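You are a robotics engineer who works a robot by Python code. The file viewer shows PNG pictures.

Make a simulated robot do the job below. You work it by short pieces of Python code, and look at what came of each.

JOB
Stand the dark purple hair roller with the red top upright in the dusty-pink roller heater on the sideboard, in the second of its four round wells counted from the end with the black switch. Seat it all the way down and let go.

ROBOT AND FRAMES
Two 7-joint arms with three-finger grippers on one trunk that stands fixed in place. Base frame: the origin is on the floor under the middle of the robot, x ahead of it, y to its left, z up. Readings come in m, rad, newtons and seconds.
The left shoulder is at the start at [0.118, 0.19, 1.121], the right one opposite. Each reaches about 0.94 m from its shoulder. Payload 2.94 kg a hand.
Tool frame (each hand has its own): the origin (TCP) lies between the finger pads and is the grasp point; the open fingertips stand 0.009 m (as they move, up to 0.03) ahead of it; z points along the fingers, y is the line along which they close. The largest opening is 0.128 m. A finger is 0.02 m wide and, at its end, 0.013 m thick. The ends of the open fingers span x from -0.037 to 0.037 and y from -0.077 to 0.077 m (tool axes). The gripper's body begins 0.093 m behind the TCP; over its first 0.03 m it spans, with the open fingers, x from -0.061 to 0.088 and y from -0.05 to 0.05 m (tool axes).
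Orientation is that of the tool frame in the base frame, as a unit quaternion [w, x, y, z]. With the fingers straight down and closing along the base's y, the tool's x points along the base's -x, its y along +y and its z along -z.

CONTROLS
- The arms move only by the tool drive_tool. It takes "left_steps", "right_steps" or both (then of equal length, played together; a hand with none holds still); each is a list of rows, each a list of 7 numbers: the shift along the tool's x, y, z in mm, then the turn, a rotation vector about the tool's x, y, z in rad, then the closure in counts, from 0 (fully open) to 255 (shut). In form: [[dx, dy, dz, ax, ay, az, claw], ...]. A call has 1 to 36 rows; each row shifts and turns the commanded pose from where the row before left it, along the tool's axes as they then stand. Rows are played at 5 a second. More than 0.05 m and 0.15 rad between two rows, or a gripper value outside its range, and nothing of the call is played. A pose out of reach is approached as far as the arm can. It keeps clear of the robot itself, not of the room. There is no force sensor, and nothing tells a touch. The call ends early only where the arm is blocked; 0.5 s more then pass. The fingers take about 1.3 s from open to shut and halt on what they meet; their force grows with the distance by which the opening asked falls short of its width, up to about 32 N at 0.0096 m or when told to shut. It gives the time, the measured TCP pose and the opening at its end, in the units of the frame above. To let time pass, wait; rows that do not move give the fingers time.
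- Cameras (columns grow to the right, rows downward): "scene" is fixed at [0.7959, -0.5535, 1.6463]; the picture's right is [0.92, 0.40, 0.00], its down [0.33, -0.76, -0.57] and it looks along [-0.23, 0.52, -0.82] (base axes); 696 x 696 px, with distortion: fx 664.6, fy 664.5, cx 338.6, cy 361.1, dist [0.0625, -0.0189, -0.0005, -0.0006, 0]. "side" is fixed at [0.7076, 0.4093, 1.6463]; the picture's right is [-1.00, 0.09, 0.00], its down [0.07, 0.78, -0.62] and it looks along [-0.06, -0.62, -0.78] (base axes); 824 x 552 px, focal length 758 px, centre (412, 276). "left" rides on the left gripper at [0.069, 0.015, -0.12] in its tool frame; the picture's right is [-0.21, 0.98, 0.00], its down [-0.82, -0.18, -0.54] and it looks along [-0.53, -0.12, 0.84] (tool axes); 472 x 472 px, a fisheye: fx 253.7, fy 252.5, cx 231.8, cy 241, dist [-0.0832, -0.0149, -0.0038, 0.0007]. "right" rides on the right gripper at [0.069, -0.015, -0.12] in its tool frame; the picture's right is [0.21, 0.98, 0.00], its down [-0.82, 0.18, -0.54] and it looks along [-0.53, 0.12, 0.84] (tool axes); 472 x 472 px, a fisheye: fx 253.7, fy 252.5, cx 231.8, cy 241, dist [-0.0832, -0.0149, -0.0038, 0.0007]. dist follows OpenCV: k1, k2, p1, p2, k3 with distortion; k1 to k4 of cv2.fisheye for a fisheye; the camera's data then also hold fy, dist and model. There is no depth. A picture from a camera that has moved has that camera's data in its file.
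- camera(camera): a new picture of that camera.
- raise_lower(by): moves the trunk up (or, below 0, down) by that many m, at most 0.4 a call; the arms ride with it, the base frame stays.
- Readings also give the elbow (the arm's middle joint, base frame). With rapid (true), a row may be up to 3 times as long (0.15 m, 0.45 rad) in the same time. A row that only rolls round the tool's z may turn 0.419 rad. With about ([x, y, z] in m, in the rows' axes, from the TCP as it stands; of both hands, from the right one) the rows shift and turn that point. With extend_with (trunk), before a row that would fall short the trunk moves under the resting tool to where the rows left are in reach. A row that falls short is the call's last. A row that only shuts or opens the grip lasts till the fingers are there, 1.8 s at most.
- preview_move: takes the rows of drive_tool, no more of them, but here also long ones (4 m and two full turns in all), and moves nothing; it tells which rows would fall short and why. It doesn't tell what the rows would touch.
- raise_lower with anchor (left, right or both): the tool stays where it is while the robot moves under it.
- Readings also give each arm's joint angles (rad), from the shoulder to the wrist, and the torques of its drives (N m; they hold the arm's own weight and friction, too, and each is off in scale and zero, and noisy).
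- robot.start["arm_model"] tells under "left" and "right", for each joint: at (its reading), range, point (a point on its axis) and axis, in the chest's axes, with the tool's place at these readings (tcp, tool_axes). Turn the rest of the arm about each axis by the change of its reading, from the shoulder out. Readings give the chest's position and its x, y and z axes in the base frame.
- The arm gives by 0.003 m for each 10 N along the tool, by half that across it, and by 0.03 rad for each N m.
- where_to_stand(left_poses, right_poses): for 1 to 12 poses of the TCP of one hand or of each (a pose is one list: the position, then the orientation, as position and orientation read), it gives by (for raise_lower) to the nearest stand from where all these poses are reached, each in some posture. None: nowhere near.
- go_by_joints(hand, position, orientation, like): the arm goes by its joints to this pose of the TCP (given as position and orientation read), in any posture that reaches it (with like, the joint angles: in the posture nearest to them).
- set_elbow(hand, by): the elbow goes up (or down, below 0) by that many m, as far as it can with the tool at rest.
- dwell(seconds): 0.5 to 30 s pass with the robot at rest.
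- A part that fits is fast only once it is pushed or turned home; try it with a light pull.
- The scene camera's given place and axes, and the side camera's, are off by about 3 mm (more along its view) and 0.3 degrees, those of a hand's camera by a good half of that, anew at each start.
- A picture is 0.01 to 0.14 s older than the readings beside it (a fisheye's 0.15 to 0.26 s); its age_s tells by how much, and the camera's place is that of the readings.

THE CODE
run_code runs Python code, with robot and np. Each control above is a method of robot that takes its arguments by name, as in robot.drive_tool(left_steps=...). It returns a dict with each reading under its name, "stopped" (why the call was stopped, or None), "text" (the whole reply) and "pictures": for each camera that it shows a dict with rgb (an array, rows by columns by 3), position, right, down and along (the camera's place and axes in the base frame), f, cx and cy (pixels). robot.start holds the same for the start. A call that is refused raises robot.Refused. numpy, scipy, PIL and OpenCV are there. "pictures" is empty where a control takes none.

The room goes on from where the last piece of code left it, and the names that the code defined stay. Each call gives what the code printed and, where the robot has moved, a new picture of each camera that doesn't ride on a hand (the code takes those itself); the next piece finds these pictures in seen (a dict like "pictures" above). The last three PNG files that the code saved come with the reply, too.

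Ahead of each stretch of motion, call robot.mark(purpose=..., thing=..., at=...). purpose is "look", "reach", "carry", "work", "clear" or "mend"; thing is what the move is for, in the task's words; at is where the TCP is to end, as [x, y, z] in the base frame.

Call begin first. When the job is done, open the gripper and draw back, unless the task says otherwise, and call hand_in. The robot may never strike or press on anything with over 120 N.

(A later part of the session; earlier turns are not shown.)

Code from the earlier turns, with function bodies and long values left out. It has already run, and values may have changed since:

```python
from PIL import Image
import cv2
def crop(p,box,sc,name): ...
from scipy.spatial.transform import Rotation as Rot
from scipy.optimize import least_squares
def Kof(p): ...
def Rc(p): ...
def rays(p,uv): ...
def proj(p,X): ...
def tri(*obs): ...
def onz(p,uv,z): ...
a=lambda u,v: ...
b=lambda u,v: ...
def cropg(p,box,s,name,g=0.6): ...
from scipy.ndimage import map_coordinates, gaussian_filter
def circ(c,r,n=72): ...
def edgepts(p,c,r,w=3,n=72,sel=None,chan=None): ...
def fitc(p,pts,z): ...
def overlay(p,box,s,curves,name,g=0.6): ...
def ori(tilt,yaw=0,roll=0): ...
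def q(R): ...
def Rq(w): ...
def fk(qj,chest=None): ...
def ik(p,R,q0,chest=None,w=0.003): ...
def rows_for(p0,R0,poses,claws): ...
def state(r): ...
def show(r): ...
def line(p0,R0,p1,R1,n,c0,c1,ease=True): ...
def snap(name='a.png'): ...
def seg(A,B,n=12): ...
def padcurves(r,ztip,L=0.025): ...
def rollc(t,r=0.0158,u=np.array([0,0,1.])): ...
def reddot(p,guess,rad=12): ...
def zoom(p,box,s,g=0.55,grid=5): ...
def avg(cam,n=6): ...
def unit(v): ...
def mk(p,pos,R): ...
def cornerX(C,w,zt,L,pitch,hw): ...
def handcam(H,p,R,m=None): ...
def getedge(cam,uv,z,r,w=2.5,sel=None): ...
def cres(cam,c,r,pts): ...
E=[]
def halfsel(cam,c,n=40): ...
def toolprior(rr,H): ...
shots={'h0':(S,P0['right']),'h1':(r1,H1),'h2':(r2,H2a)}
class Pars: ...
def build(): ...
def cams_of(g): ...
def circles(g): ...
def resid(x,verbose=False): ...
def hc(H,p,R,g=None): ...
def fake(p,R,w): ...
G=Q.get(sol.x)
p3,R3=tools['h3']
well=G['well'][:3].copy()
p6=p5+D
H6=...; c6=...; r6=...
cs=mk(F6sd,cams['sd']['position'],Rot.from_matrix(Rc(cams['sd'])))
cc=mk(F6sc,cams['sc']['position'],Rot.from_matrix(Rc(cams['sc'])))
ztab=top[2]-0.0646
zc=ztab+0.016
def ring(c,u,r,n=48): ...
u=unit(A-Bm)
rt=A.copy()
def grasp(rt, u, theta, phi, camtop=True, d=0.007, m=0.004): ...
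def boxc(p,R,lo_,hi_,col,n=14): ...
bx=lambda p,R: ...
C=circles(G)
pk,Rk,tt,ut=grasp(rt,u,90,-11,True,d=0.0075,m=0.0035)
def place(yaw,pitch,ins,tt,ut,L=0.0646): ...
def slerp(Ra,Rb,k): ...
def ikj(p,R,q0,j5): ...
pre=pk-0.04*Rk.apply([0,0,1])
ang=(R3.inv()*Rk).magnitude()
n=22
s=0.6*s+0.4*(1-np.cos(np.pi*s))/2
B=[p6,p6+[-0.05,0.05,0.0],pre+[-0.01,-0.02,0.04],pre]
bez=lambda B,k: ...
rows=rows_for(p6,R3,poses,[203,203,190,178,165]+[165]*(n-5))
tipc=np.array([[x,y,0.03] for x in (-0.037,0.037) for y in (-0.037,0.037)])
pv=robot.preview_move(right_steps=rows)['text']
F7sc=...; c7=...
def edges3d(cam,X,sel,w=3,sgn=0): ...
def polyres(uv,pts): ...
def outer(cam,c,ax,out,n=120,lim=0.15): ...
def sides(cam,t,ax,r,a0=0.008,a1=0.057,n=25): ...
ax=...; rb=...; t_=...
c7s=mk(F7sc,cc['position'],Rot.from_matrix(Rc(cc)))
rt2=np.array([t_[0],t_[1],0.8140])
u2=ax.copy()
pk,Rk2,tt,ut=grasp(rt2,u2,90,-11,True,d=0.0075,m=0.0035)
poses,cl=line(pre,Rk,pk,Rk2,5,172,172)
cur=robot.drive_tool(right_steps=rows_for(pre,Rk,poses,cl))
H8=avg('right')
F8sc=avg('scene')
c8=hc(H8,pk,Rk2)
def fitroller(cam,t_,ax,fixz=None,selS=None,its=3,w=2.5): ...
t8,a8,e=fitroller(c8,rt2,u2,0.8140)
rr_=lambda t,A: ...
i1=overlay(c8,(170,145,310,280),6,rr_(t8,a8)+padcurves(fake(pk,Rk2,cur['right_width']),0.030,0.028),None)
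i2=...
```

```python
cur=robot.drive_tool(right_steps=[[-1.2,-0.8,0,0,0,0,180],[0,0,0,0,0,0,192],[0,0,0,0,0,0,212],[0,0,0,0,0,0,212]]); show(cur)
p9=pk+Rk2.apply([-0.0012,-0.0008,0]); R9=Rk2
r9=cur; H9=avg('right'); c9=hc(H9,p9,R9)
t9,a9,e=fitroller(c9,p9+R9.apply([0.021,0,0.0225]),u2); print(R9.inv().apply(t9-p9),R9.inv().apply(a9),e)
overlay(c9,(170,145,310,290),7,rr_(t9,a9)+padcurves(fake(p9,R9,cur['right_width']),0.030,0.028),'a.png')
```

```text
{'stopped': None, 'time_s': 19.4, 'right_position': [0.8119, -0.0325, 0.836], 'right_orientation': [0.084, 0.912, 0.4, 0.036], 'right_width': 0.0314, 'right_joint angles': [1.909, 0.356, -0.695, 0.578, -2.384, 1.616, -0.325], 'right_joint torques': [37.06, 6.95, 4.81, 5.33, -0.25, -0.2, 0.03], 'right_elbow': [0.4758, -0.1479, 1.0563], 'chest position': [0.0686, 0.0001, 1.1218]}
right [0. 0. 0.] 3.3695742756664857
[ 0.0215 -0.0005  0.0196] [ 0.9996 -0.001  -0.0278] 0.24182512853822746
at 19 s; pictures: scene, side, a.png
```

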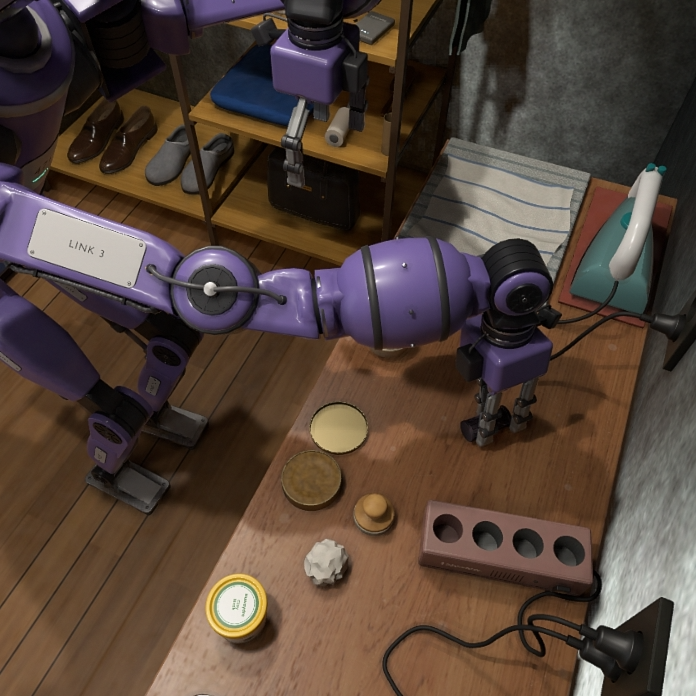

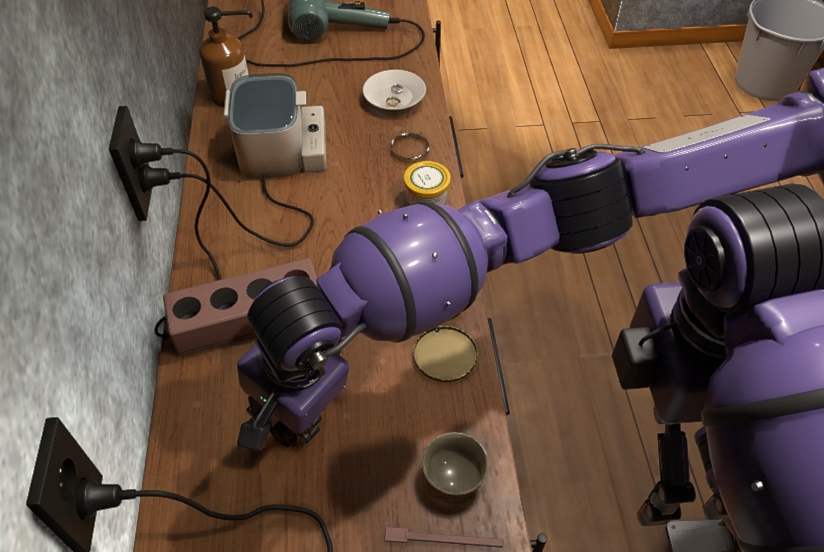

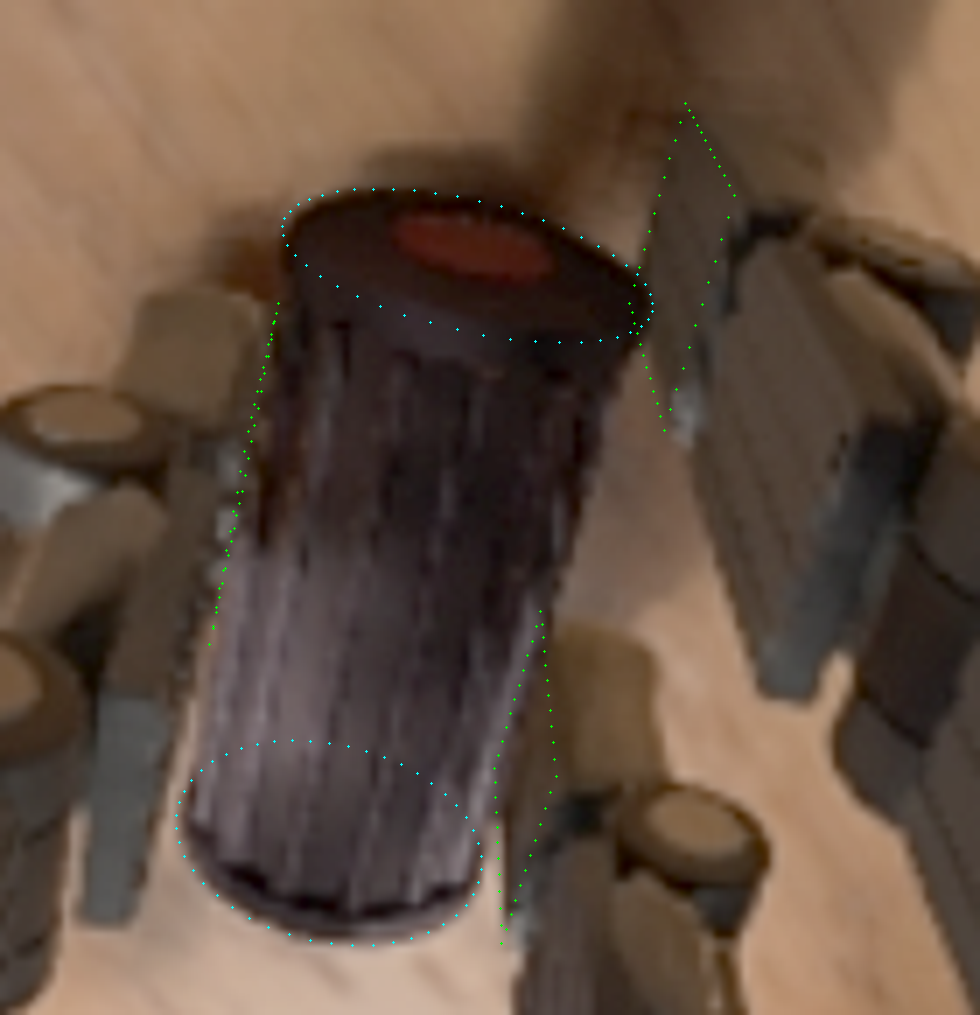

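```python
tt=np.array([0.0210,-0.0003,0.0220]); ut=np.array([1.,0,0])
def grid(lo_,hi_,st=0.005):
    ax_=[np.linspace(a_,b_,max(2,int((b_-a_)/st)+1)) for a_,b_ in zip(lo_,hi_)]
    return np.stack(np.meshgrid(*ax_),-1).reshape(-1,3)
def parts(w):
    return {'lowfinger':np.vstack([grid((-0.037,w/2,-0.093),(-0.017,w/2+0.02,0.030),0.003),grid((-0.040,w/2+0.008,-0.045),(-0.014,w/2+0.028,0.008),0.003)]),
     'body':grid((-0.038,-0.05,-0.155),(0.038,0.05,-0.093)),'box':grid((-0.061,-0.022,-0.145),(-0.038,0.022,-0.10)),
     'wrist':grid((-0.06,-0.06,-0.29),(0.06,0.06,-0.185),0.02),'cam':grid((0.04,-0.035,-0.15),(0.09,0.01,-0.1))}
ha=G['well'][3]; hx=np.array([np.cos(ha),np.sin(ha),0]); hy=np.array([-np.sin(ha),np.cos(ha),0]); hcen=well-0.5*0.0483*hx
def dheat(X):
    d=X-hcen; e=np.c_[np.abs(d@hx)-0.101,np.abs(d@hy)-0.035,d[:,2]]
    return (np.linalg.norm(np.maximum(e,0),axis=1)+np.minimum(e.max(1),0)).min()
def clear(p,R,w=0.032,roller=True):
    P=parts(w)
    if roller: P['roller']=np.vstack([ring(tt-k*ut,ut,0.016,16) for k in (0,0.032,0.0646)])
    return {k:(round(1000*dheat(p+R.apply(X))),round(1000*((p+R.apply(X))[:,2].min()-ztab))) for k,X in P.items()}
pl,Rl=place(-32,3,0.004,tt,ut); print(pl,clear(pl,Rl,roller=False),clear(pl,Rl,0.06,roller=False))
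pov=pl+[0,0,0.018]
n=24; s=np.arange(1,n+1)/n; s=0.4*s+0.6*(1-np.cos(np.pi*s))/2
B=[p9,p9+[-0.02,0,0.12],pov+[-0.04,0.03,0.045],pov]
def rk(k): 
    k=np.clip((k-0.04)/0.91,0,1); return 0.6*k+0.4*k*k*(3-2*k)
poses=[(bez(B,k),slerp(R9,Rl,rk(k))) for k in s]
for p_,R_ in poses[::2]+poses[-1:]: print(p_,clear(p_,R_))
rows=rows_for(p9,R9,poses,[212]*n); print(max(np.linalg.norm(r_[3:6]) for r_ in rows))
print(robot.preview_move(right_steps=rows+rows_for(pov,Rl,[(pl,Rl)],[212]))['text'])
```

```text
[ 0.8834 -0.1967  0.8928] {'lowfinger': (0, 55), 'body': (13, 62), 'box': (36, 39), 'wrist': (94, 45), 'cam': (95, 140)} {'lowfinger': (0, 55), 'body': (13, 62), 'box': (36, 39), 'wrist': (94, 45), 'cam': (95, 140)}
[ 0.8085 -0.0334  0.8427] {'lowfinger': (95, 19), 'body': (141, 127), 'box': (151, 139), 'wrist': (210, 215), 'cam': (206, 137), 'roller': (114, 8)}
[ 0.8063 -0.0353  0.8603] {'lowfinger': (95, 35), 'body': (152, 142), 'box': (161, 154), 'wrist': (224, 229), 'cam': (213, 154), 'roller': (113, 24)}
[ 0.8052 -0.041   0.8809] {'lowfinger': (94, 54), 'body': (163, 155), 'box': (170, 166), 'wrist': (237, 238), 'cam': (220, 175), 'roller': (110, 41)}
[ 0.8065 -0.0522  0.9014] {'lowfinger': (87, 72), 'body': (170, 164), 'box': (174, 174), 'wrist': (244, 240), 'cam': (225, 194), 'roller': (102, 57)}
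[ 0.811  -0.0693  0.9189] {'lowfinger': (78, 87), 'body': (170, 166), 'box': (172, 172), 'wrist': (245, 230), 'cam': (225, 209), 'roller': (91, 70)}
[ 0.8189 -0.0915  0.9313] {'lowfinger': (67, 96), 'body': (160, 159), 'box': (160, 161), 'wrist': (235, 208), 'cam': (218, 216), 'roller': (74, 79)}
[ 0.8296 -0.1163  0.9376] {'lowfinger': (57, 101), 'body': (141, 146), 'box': (138, 142), 'wrist': (214, 177), 'cam': (204, 214), 'roller': (56, 84)}
[ 0.8418 -0.1406  0.9381] {'lowfinger': (48, 100), 'body': (115, 130), 'box': (110, 120), 'wrist': (185, 144), 'cam': (184, 205), 'roller': (39, 86)}
[ 0.8541 -0.1617  0.9341] {'lowfinger': (42, 96), 'body': (87, 114), 'box': (82, 99), 'wrist': (154, 114), 'cam': (162, 193), 'roller': (30, 85)}
[ 0.8653 -0.1778  0.9273] {'lowfinger': (36, 90), 'body': (61, 101), 'box': (61, 82), 'wrist': (127, 91), 'cam': (142, 180), 'roller': (27, 81)}
[ 0.8744 -0.1886  0.9199] {'lowfinger': (28, 82), 'body': (42, 90), 'box': (47, 68), 'wrist': (109, 74), 'cam': (125, 168), 'roller': (22, 76)}
[ 0.881  -0.1949  0.9133] {'lowfinger': (21, 75), 'body': (31, 83), 'box': (39, 60), 'wrist': (98, 65), 'cam': (115, 161), 'roller': (16, 70)}
[ 0.8834 -0.1967  0.9108] {'lowfinger': (18, 73), 'body': (28, 80), 'box': (37, 57), 'wrist': (95, 63), 'cam': (112, 158), 'roller': (13, 68)}
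0.13655462874103225
every row is in reach
at 19 s; pictures: scene, side
```

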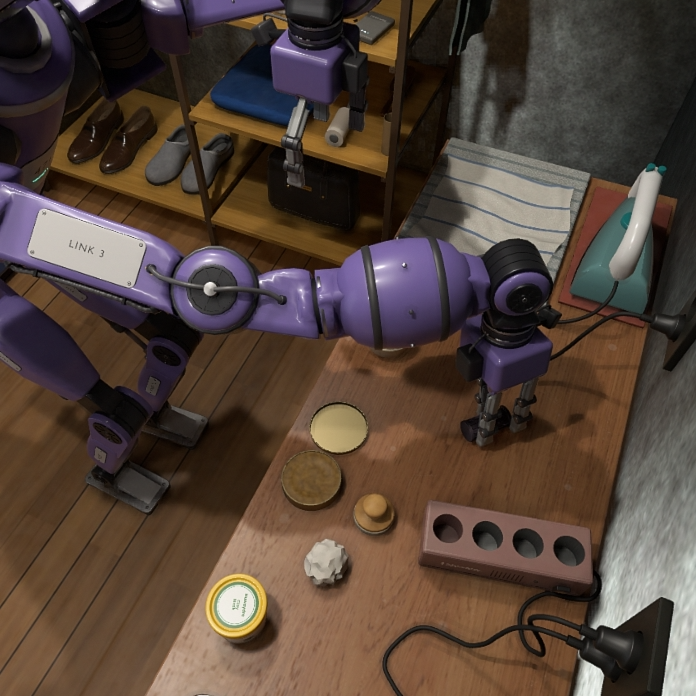

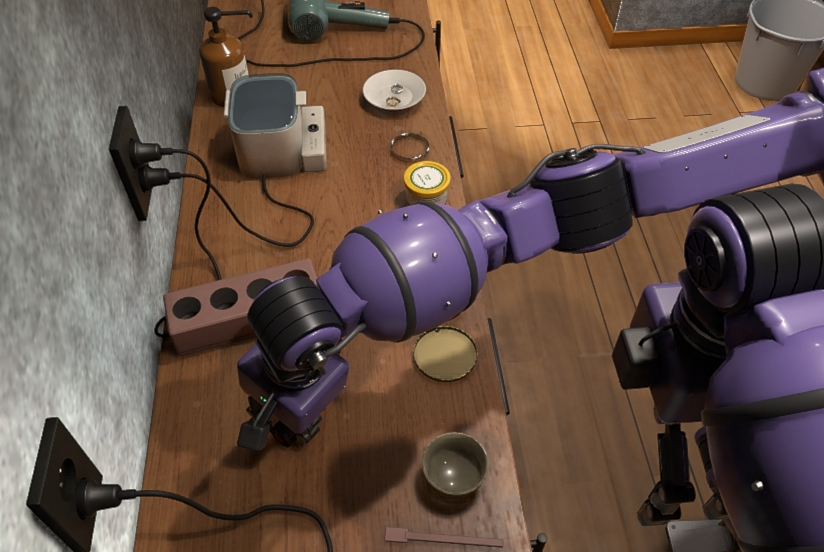

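```python
robot.mark(purpose='carry',thing='dark purple hair roller with the red top, to the second well from the switch end',at=[float(v) for v in pl])
pov=pl+[0,0,0.024]
n=28; s=np.arange(1,n+1)/n; s=0.4*s+0.6*(1-np.cos(np.pi*s))/2
B=[p9,p9+[-0.02,0,0.12],pov+[-0.04,0.03,0.045],pov]
poses=[(bez(B,k),slerp(R9,Rl,rk(k))) for k in s]
rows=rows_for(p9,R9,poses,[212]*n)
pv=robot.preview_move(right_steps=rows)['text']; print(pv)
if 'every row' in pv:
    cur=robot.drive_tool(right_steps=rows); show(cur); print(pov,q(Rl))
    r10=cur; H10=avg('right'); F10sc=avg('scene'); F10sd=avg('side')
    p10,R10=state(cur); c10=hc(H10,p10,R10)
    cur_=[(circ(*C['w%d'%i],48),(0,255,0)) for i in range(4)]+rr_(p10+R10.apply(tt),R10.apply(ut))
    overlay(c10,(130,145,340,370),5,cur_,'a.png')
    i1=overlay(mk(F10sc,cc['position'],Rot.from_matrix(Rc(cc))),(480,470,580,570),9,cur_,None)
    i2=overlay(mk(F10sd,cs['position'],Rot.from_matrix(Rc(cs))),(170,225,270,325),9,cur_,None)
    Image.fromarray(np.hstack([i1,i2])).save('b.png')
```

```text
every row is in reach
{'stopped': None, 'time_s': 25.6, 'right_position': [0.8843, -0.1968, 0.9152], 'right_orientation': [0.189, 0.7, -0.201, 0.659], 'right_width': 0.0314, 'right_joint angles': [2.129, 0.702, -2.084, 1.216, -2.827, 1.386, 2.246], 'right_joint torques': [34.77, 7.98, 6.86, -3.88, -1.27, 1.06, -0.02], 'right_elbow': [0.4774, -0.2505, 1.1297], 'chest position': [0.0692, -0.0009, 1.1232]}
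[ 0.8834 -0.1967  0.9168] [0.18973623510875873, 0.6972745980694629, -0.19994027360324587, 0.6616888868382799]
right [0. 0. 0.] 2.3387908022347985
scene [0. 0. 0.] 0.6627151007240506
side [0. 0. 0.] 0.6702415471897967
at 26 s; pictures: scene, side, a.png, b.png
```

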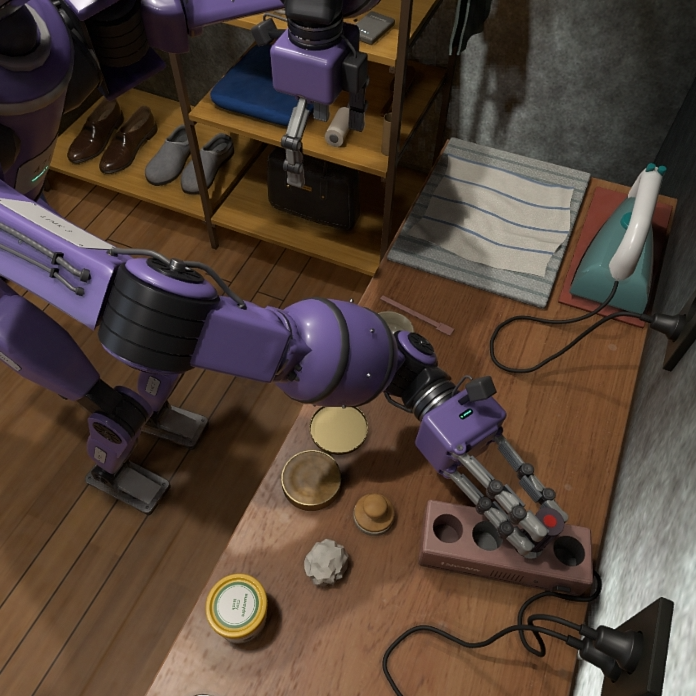

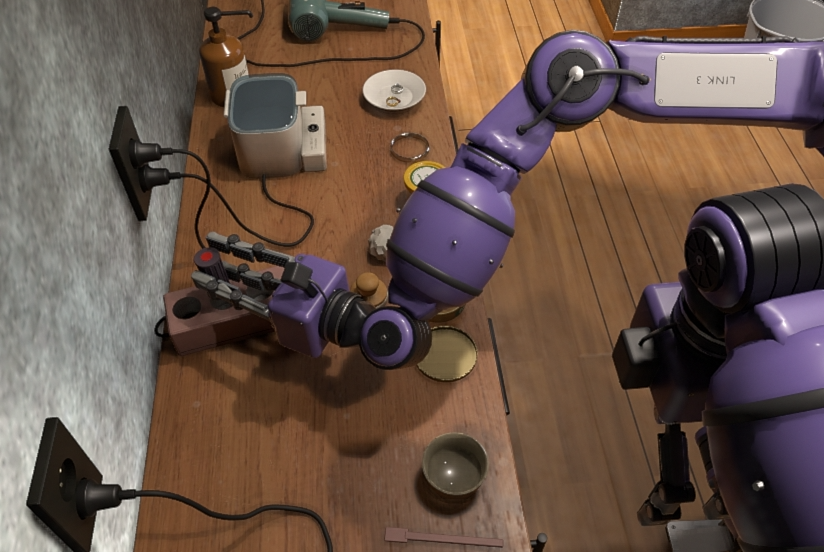

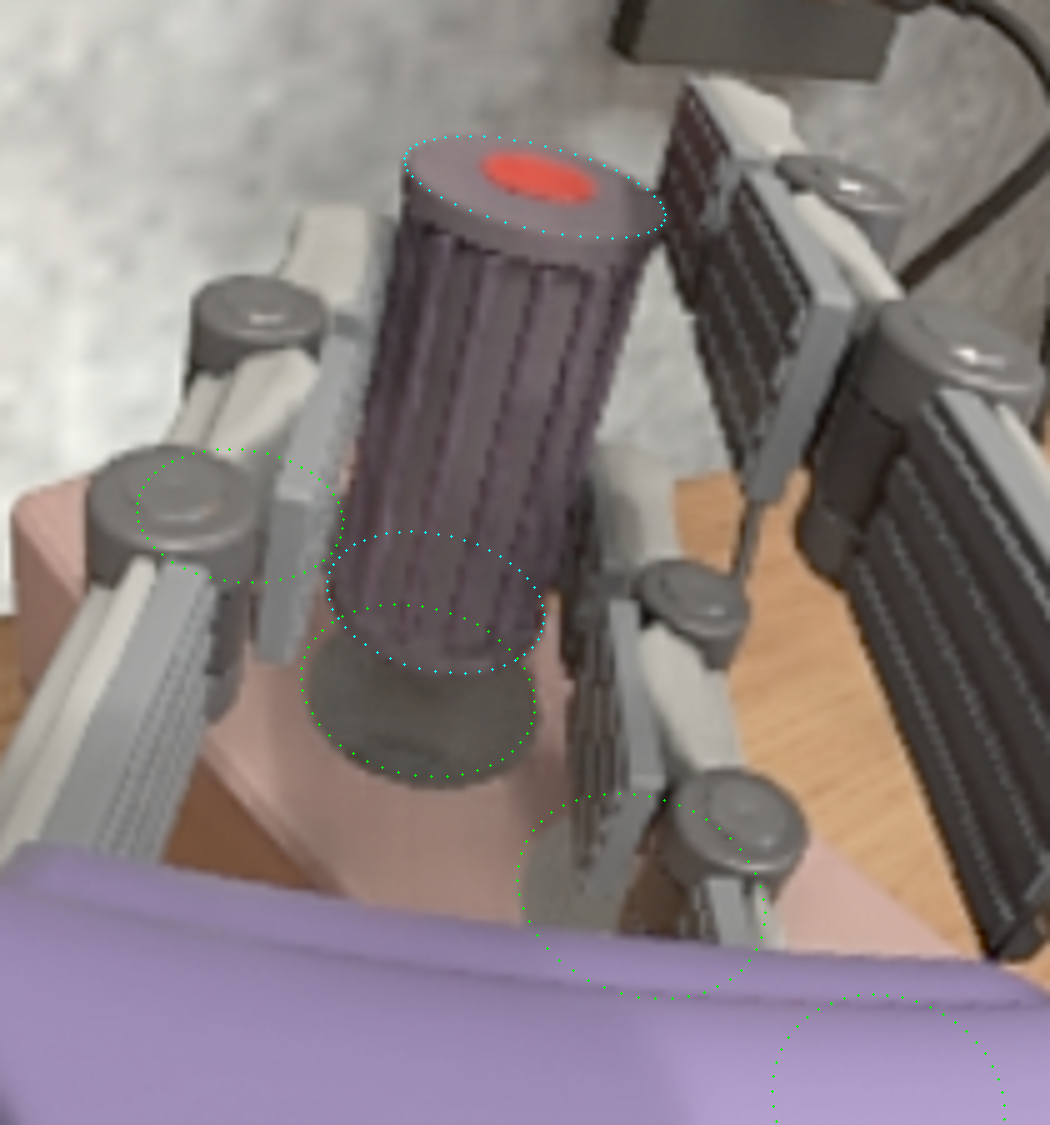

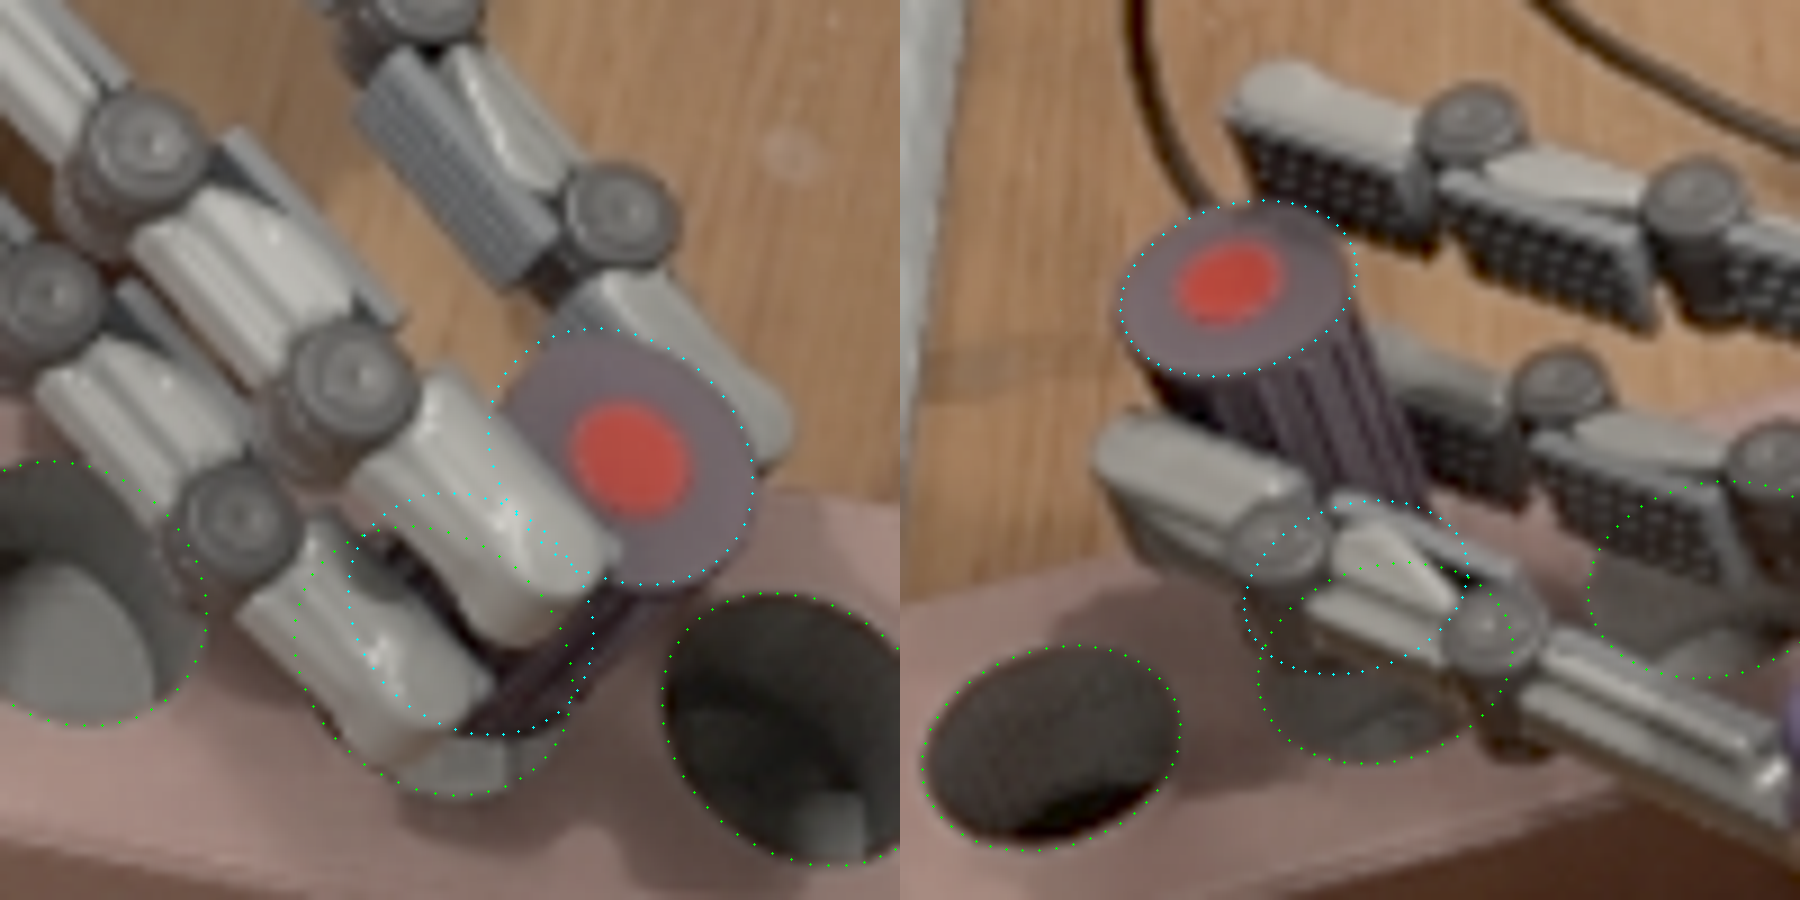

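```python
shots['h6']=(r6,H6); shots['h10']=(r10,H10)
for i in range(4): E.append(('h6','w%d'%i,edgepts(c6,C['w%d'%i][0],0.0183,w=2,n=40)))
# near arc of the target well in the hand picture
n=60; X=circ(C['w2'][0],0.0183,n); uv=proj(c10,X); sel=uv[:,1]>uv[:,1].mean()-2
ew=edgepts(c10,C['w2'][0]+R10.apply([0,0,-0.0012]),0.0183,w=2.5,n=n,sel=sel); E.append(('h10','w2',ew))
X=circ(C['w1'][0],0.0183,n); uv=proj(c10,X); sel=(uv[:,0]<243)&(uv[:,1]<328)
ew1=edgepts(c10,C['w1'][0],0.0183,w=2.5,n=n,sel=sel); E.append(('h10','w1',ew1))
tw,aw=p10+R10.apply(tt),R10.apply(ut)
X=ring(tw,aw,0.016,60); 
_,sel=outer(c10,tw,aw,aw,60,-0.1); et=edges3d(c10,X,sel,w=2)
X,sel=outer(c10,tw-0.0646*aw,aw,-aw,60); eb=edges3d(c10,X,sel,w=2)
cS=mk(F10sd,cs['position'],Rot.from_matrix(Rc(cs))); cC=mk(F10sc,cc['position'],Rot.from_matrix(Rc(cc)))
dots={k:reddot(c_,proj(c_,tw+0.001*aw)[0],r_) for k,c_,r_ in [('sc',cC,9),('sd',cS,9),('h10',c10,14)]}
X=ring(tw-0.0646*aw,aw,0.016,120); uv=proj(cC,X); sel=(uv[:,1]>549)&(uv[:,0]>531)&(uv[:,0]<539); ebs=edges3d(cC,X,sel,w=1.5)
Q=build(); Q.add('inh',[*tt,0,0],[.001,.0007,.002,.01,.02])
def inhand(g,tools):
    p,R=tools['h10']; a=g['inh']; return p+R.apply(a[:3]),R.apply(unit([1,a[3],a[4]]))
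def resid2(x):
    g=Q.get(x); cams,tools=cams_of(g); t,A=inhand(g,tools)
    return np.r_[resid(x),polyres(proj(cams['h10'],ring(t,A,0.016,400)),et)/0.7,polyres(proj(cams['h10'],ring(t-g['top'][4]*A,A,0.016,400)),eb)/0.7,
       polyres(proj(cams['sc'],ring(t-g['top'][4]*A,A,0.016,400)),ebs)/0.7,
       np.concatenate([(proj(cams[k],t+g['top'][5]*A)[0]-v)/0.25 for k,v in dots.items()])]
sol=least_squares(resid2,Q.x,x_scale=np.minimum(Q.sig,[1]*len(Q.sig)),loss='soft_l1',f_scale=1.5)
G2=Q.get(sol.x); cams2,tools2=cams_of(G2); t,A=inhand(G2,tools2); C2_=circles(G2)
for k in ['mount','well','h10','inh','top']: print(k,G2[k])
bot=t-G2['top'][4]*A; print('axis',A,'bottom - well',bot-G2['well'][:3],'res',np.round(sol.fun[-6:],1))
Cov=np.linalg.inv(sol.jac.T@sol.jac)
def rel(x):
    g=Q.get(x); t,A=inhand(g,cams_of(g)[1]); return t-g['top'][4]*A-g['well'][:3]
J=np.array([(rel(sol.x+1e-6*e)-rel(sol.x))/1e-6 for e in np.eye(len(sol.x))]).T; print('sigma',np.sqrt(np.diag(J@Cov@J.T)))
im=overlay(cams2['h10'],(170,160,300,345),6,[(circ(*C2_['w%d'%i],48),(0,255,0)) for i in range(4)]+rr_(t,A),None)
for pts in (ew,ew1,et,eb):
    for u_,v_ in pts: cv2.circle(im,(int((u_+.5-170)*6),int((v_+.5-160)*6)),1,(255,0,0),-1)
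Image.fromarray(im).save('a.png')
```

```text
mount [ 0.0005  0.0015 -0.0013  0.0012 -0.0036  0.0001]
well [ 0.8997 -0.2071  0.852   0.2289  0.0482  0.0184]
h10 [ 0.0013 -0.0006 -0.0002  0.0005 -0.0016  0.0027]
inh [ 0.0212 -0.0002  0.0213  0.0006 -0.011 ]
top [ 0.7133 -0.0358  0.8622  0.016   0.0647  0.0009]
axis [ 0.0398 -0.0273  0.9988] bottom - well [ 0.0026 -0.0003  0.0183] res [ 0.1 -0.6 -0.5 -0.8  0.5 -0.1]
sigma [0.0003 0.0002 0.0003]
at 26 s; pictures: a.png
```

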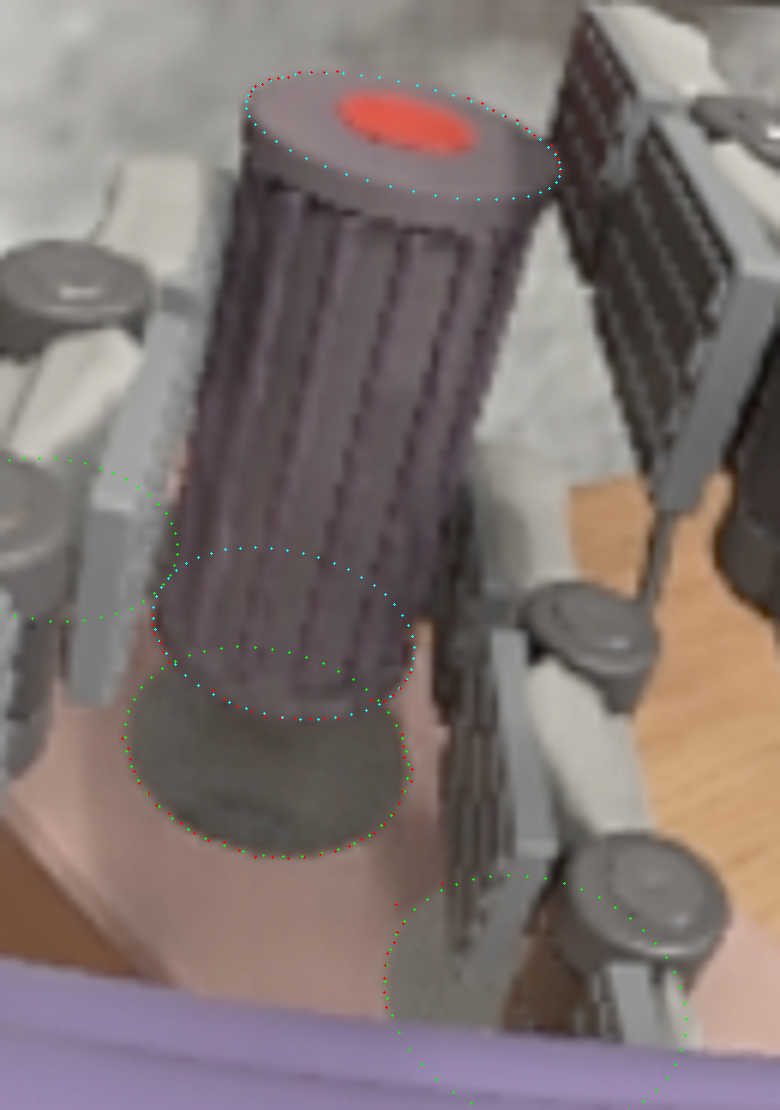

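```python
pa,Ra=tools2['h10']
aim=np.array([-0.0006,0.0004,0.0])
pb=pa+(aim+[0,0,0.003]-(bot-G2['well'][:3]))
mid=pa+(pb-pa)*[0.7,0.7,0.35]
poses=[(pa+(pb-pa)*[0.4,0.4,0.2],Ra),(pa+(pb-pa)*[0.8,0.8,0.5],Ra),(pa+(pb-pa)*[1,1,0.8],Ra),(pb,Ra)]
cur=robot.drive_tool(right_steps=rows_for(pa,Ra,poses,[212]*4)); show(cur); print(pb)
well2=G2['well'][:3]; inh=G2['inh']
def locate(pguess,Rguess,name='a.png'):
    H=avg('right'); Fs=avg('side'); Fc=avg('scene')
    cS=mk(Fs,cams2['sd']['position'],Rot.from_matrix(Rc(cams2['sd']))); cC=mk(Fc,cams2['sc']['position'],Rot.from_matrix(Rc(cams2['sc'])))
    ut_=unit([1,inh[3],inh[4]]); dot=inh[:3]+0.0009*ut_
    ds=[reddot(c_,proj(c_,pguess+Rguess.apply(dot))[0],9) for c_ in (cS,cC)]
    Xd,e=tri((cS,ds[0]),(cC,ds[1])); p=Xd-Rguess.apply(dot)
    ch=hc(H,p,Rguess,G2); dh=reddot(ch,proj(ch,Xd)[0],14)
    t=p+Rguess.apply(inh[:3]); A=Rguess.apply(ut_); b_=t-0.0647*A
    print('tool',p,'tri err',e,'dot shift in hand',dh-dots['h10'],'bottom-well',b_-well2)
    cv=[(circ(*C2_['w%d'%i],48),(0,255,0)) for i in range(4)]+rr_(t,A)
    i0=overlay(ch,(170,165,300,315),6,cv,None); i1=overlay(cC,(500,485,580,585),9,cv,None)
    Image.fromarray(np.hstack([i0,i1])).save(name)
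    return p,b_-well2,(ch,cS,cC)
pb2,off,cm=locate(pb,Ra)
```

```text
{'stopped': None, 'time_s': 26.6, 'right_position': [0.8813, -0.1984, 0.9006], 'right_orientation': [0.19, 0.698, -0.202, 0.66], 'right_width': 0.0314, 'right_joint angles': [2.103, 0.686, -2.082, 1.199, -2.84, 1.393, 2.264], 'right_joint torques': [35.24, 7.44, 6.4, -3.37, -1.35, 1.03, 0.0], 'right_elbow': [0.4809, -0.2509, 1.121], 'chest position': [0.0691, -0.0008, 1.1232]}
[ 0.8824 -0.1967  0.8997]
right [0. 0. 0.] 4.194674990050893
side [0. 0. 0.] 0.6704378128652865
scene [0. 0. 0.] 0.6619121357642779
tool [ 0.8827 -0.1971  0.8991] tri err [np.float64(5.299152611920256e-06), np.float64(5.299152611894475e-06)] dot shift in hand [ 0.0574 -0.0134] bottom-well [-0.0003 -0.      0.0023]
at 27 s; pictures: scene, side, a.png
```

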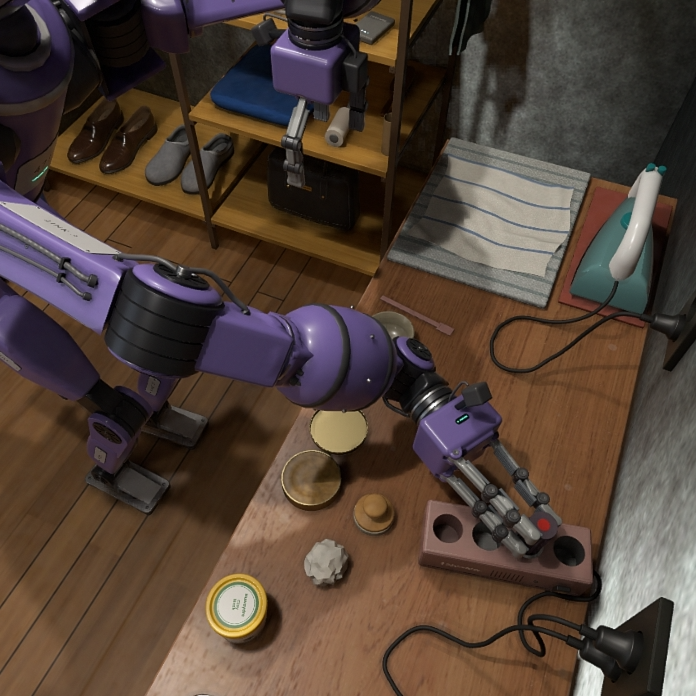

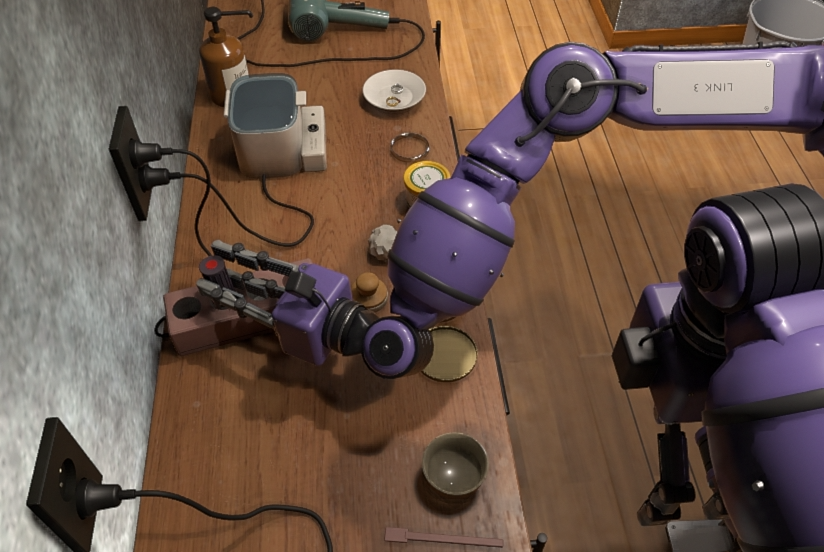

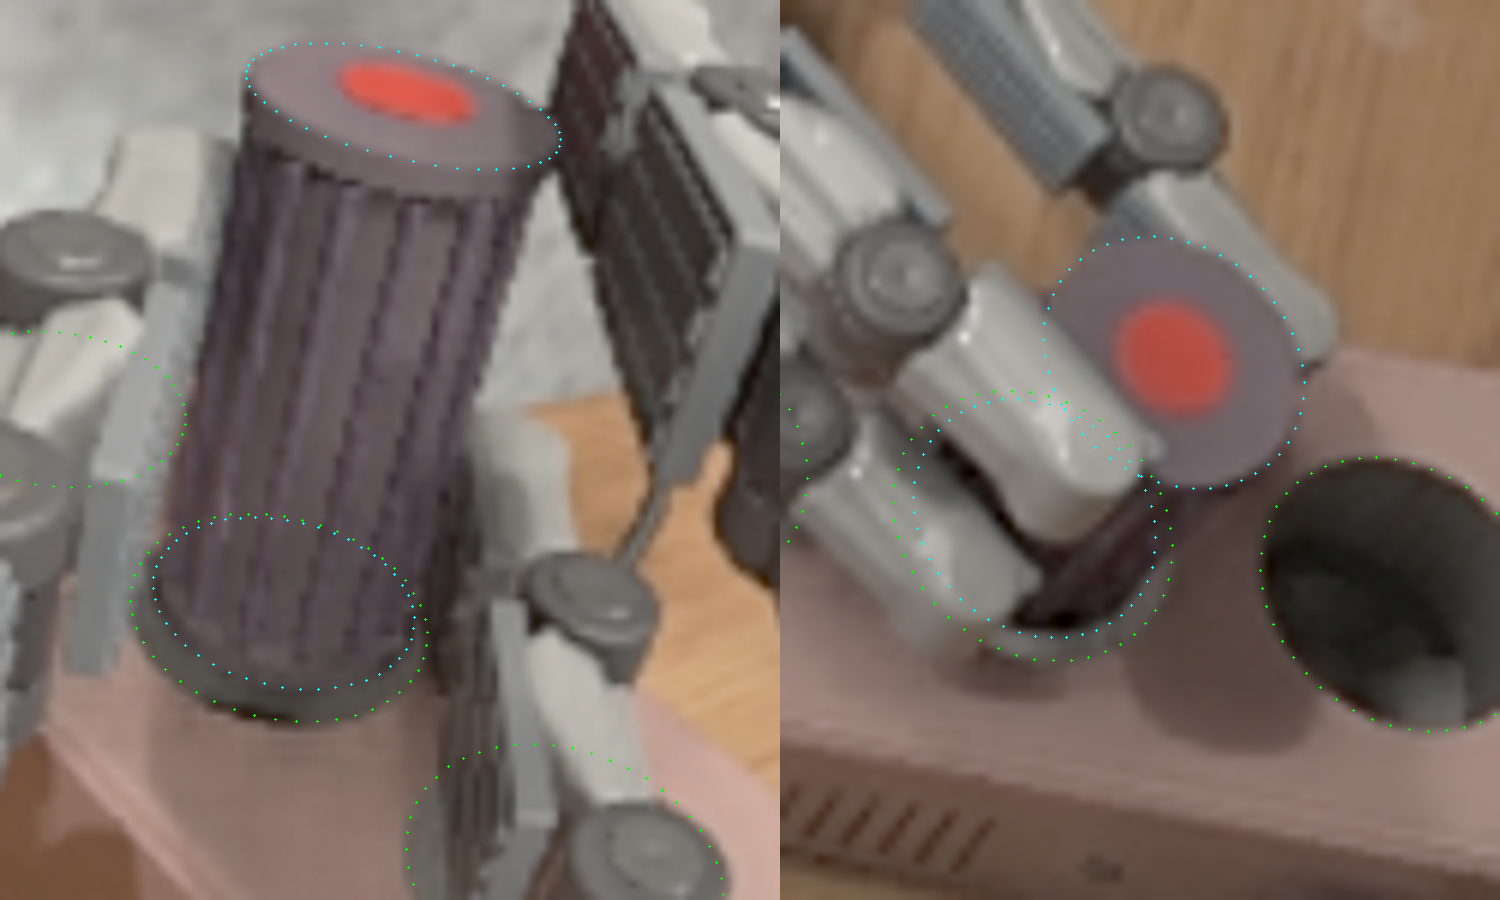

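```python
pc=pb2+[-0.0004,0.0003,-0.0063]
poses=[(pb2+(pc-pb2)*k,Ra) for k in (0.4,0.8,1.0)]
cur=robot.drive_tool(right_steps=rows_for(pb2,Ra,poses,[212]*3)); show(cur)
pc2,off,cm=locate(pc,Ra)
```

```text
{'stopped': None, 'time_s': 27.6, 'right_position': [0.8812, -0.1952, 0.8939], 'right_orientation': [0.19, 0.699, -0.202, 0.66], 'right_width': 0.0314, 'right_joint angles': [2.091, 0.677, -2.082, 1.189, -2.843, 1.393, 2.269], 'right_joint torques': [34.7, 7.38, 6.71, -3.32, -1.27, 0.96, 0.0], 'right_elbow': [0.4794, -0.2443, 1.1143], 'chest position': [0.069, -0.0008, 1.1232]}
right [0. 0. 0.] 4.079994035028217
side [0. 0. 0.] 0.6703403868954042
scene [0. 0. 0.] 0.6616858559409818
tool [ 0.8818 -0.1954  0.8918] tri err [np.float64(6.362822023155217e-05), np.float64(6.362822023143256e-05)] dot shift in hand [ 0.0055 -0.0094] bottom-well [-0.0012  0.0017 -0.005 ]
at 28 s; pictures: scene, side, a.png
```

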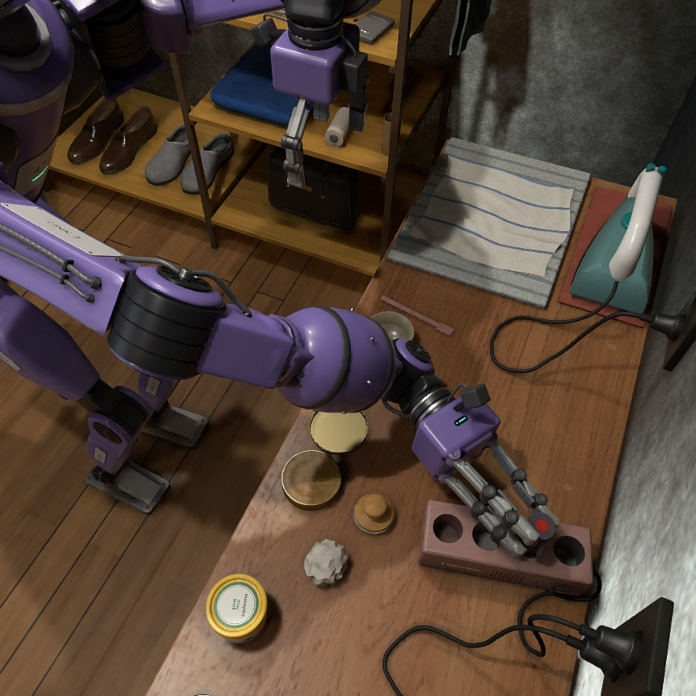

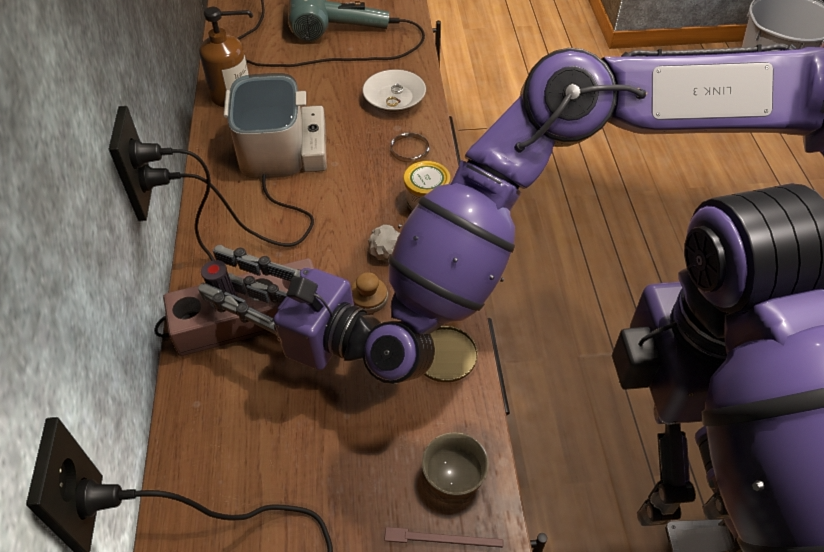

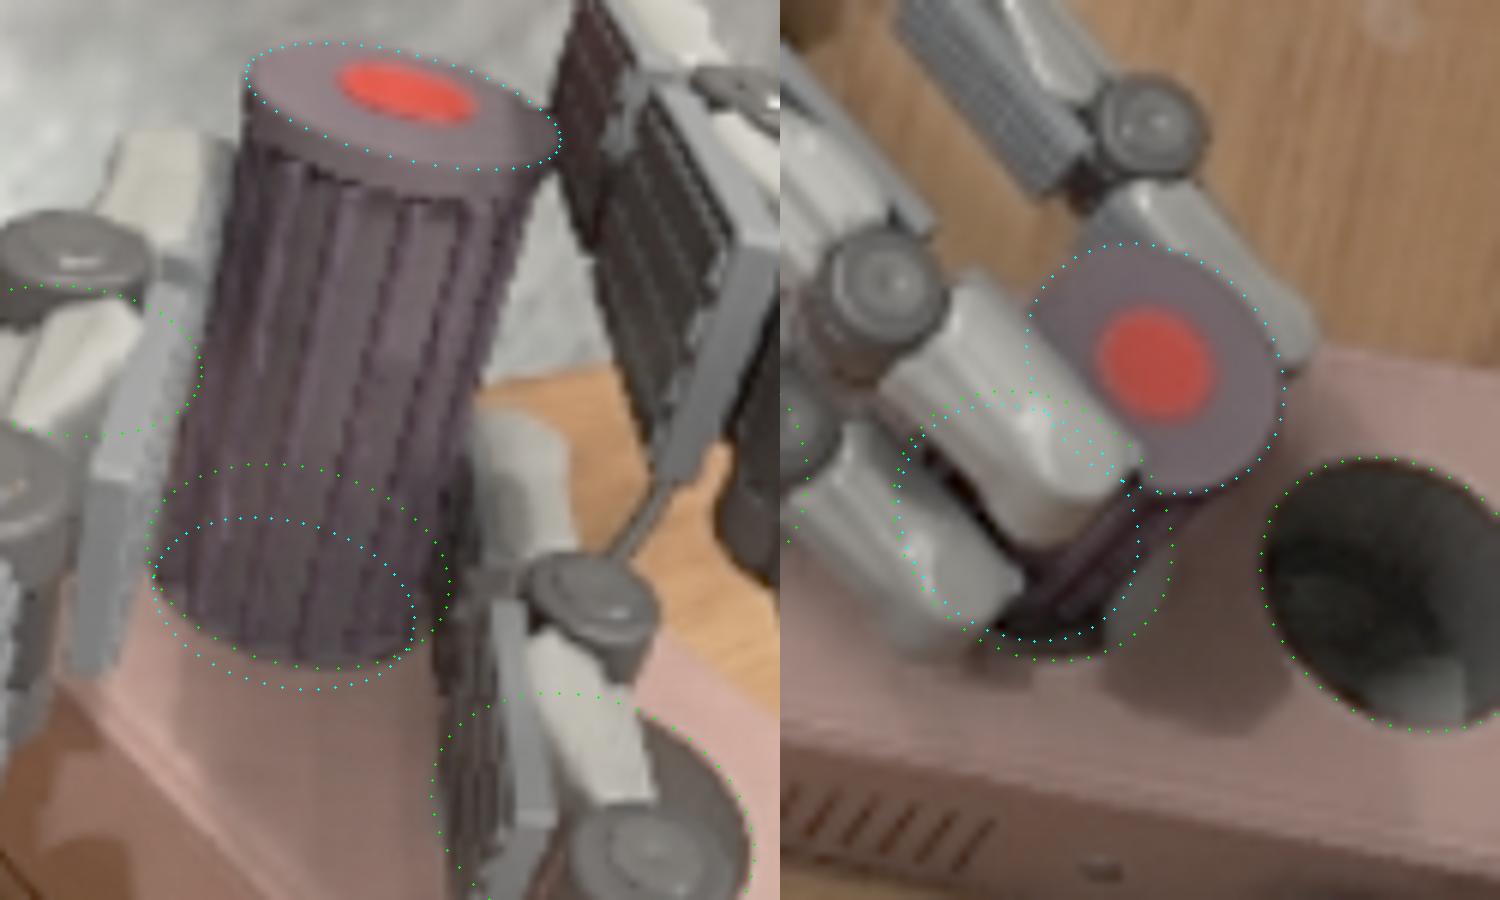

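```python
cur=robot.drive_tool(right_steps=[[0,0,0,0,0,0,198],[0,0,0,0,0,0,183],[0,0,0,0,0,0,183]]); show(cur)
def seated(p,R,name='a.png',hand=True):
    H=avg('right'); Fs=avg('side'); Fc=avg('scene')
    cS=mk(Fs,cams2['sd']['position'],Rot.from_matrix(Rc(cams2['sd']))); cC=mk(Fc,cams2['sc']['position'],Rot.from_matrix(Rc(cams2['sc']))); ch=hc(H,p,R,G2)
    t=well2+[0,0,0.0647-0.035]
    cv=[(circ(*C2_['w%d'%i],48),(0,255,0)) for i in range(4)]+[(circ(t,0.016,48),(0,255,255))]
    u0,v0=proj(ch,t)[0].astype(int)
    Image.fromarray(np.hstack([overlay(ch,(u0-50,v0-50,u0+50,v0+70),6,cv,None),overlay(cC,(500,495,560,575),9,cv,None),overlay(cS,(190,250,250,330),9,cv,None)])).save(name)
    return ch,cS,cC,t
ch,cS,cC,tS=seated(pc2,Ra)
```

```text
{'stopped': None, 'time_s': 29.0, 'right_position': [0.8812, -0.1951, 0.8939], 'right_orientation': [0.189, 0.699, -0.201, 0.66], 'right_width': 0.0361, 'right_joint angles': [2.091, 0.675, -2.082, 1.187, -2.843, 1.393, 2.267], 'right_joint torques': [34.45, 7.72, 6.55, -3.13, -1.19, 0.86, 0.01], 'right_elbow': [0.4794, -0.2443, 1.1143], 'chest position': [0.069, -0.0008, 1.1232]}
right [0. 0. 0.] 3.201764462558613
side [0. 0. 0.] 0.670522854759654
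scene [0. 0. 0.] 0.6621475969988929
at 29 s; pictures: scene, side, a.png
```

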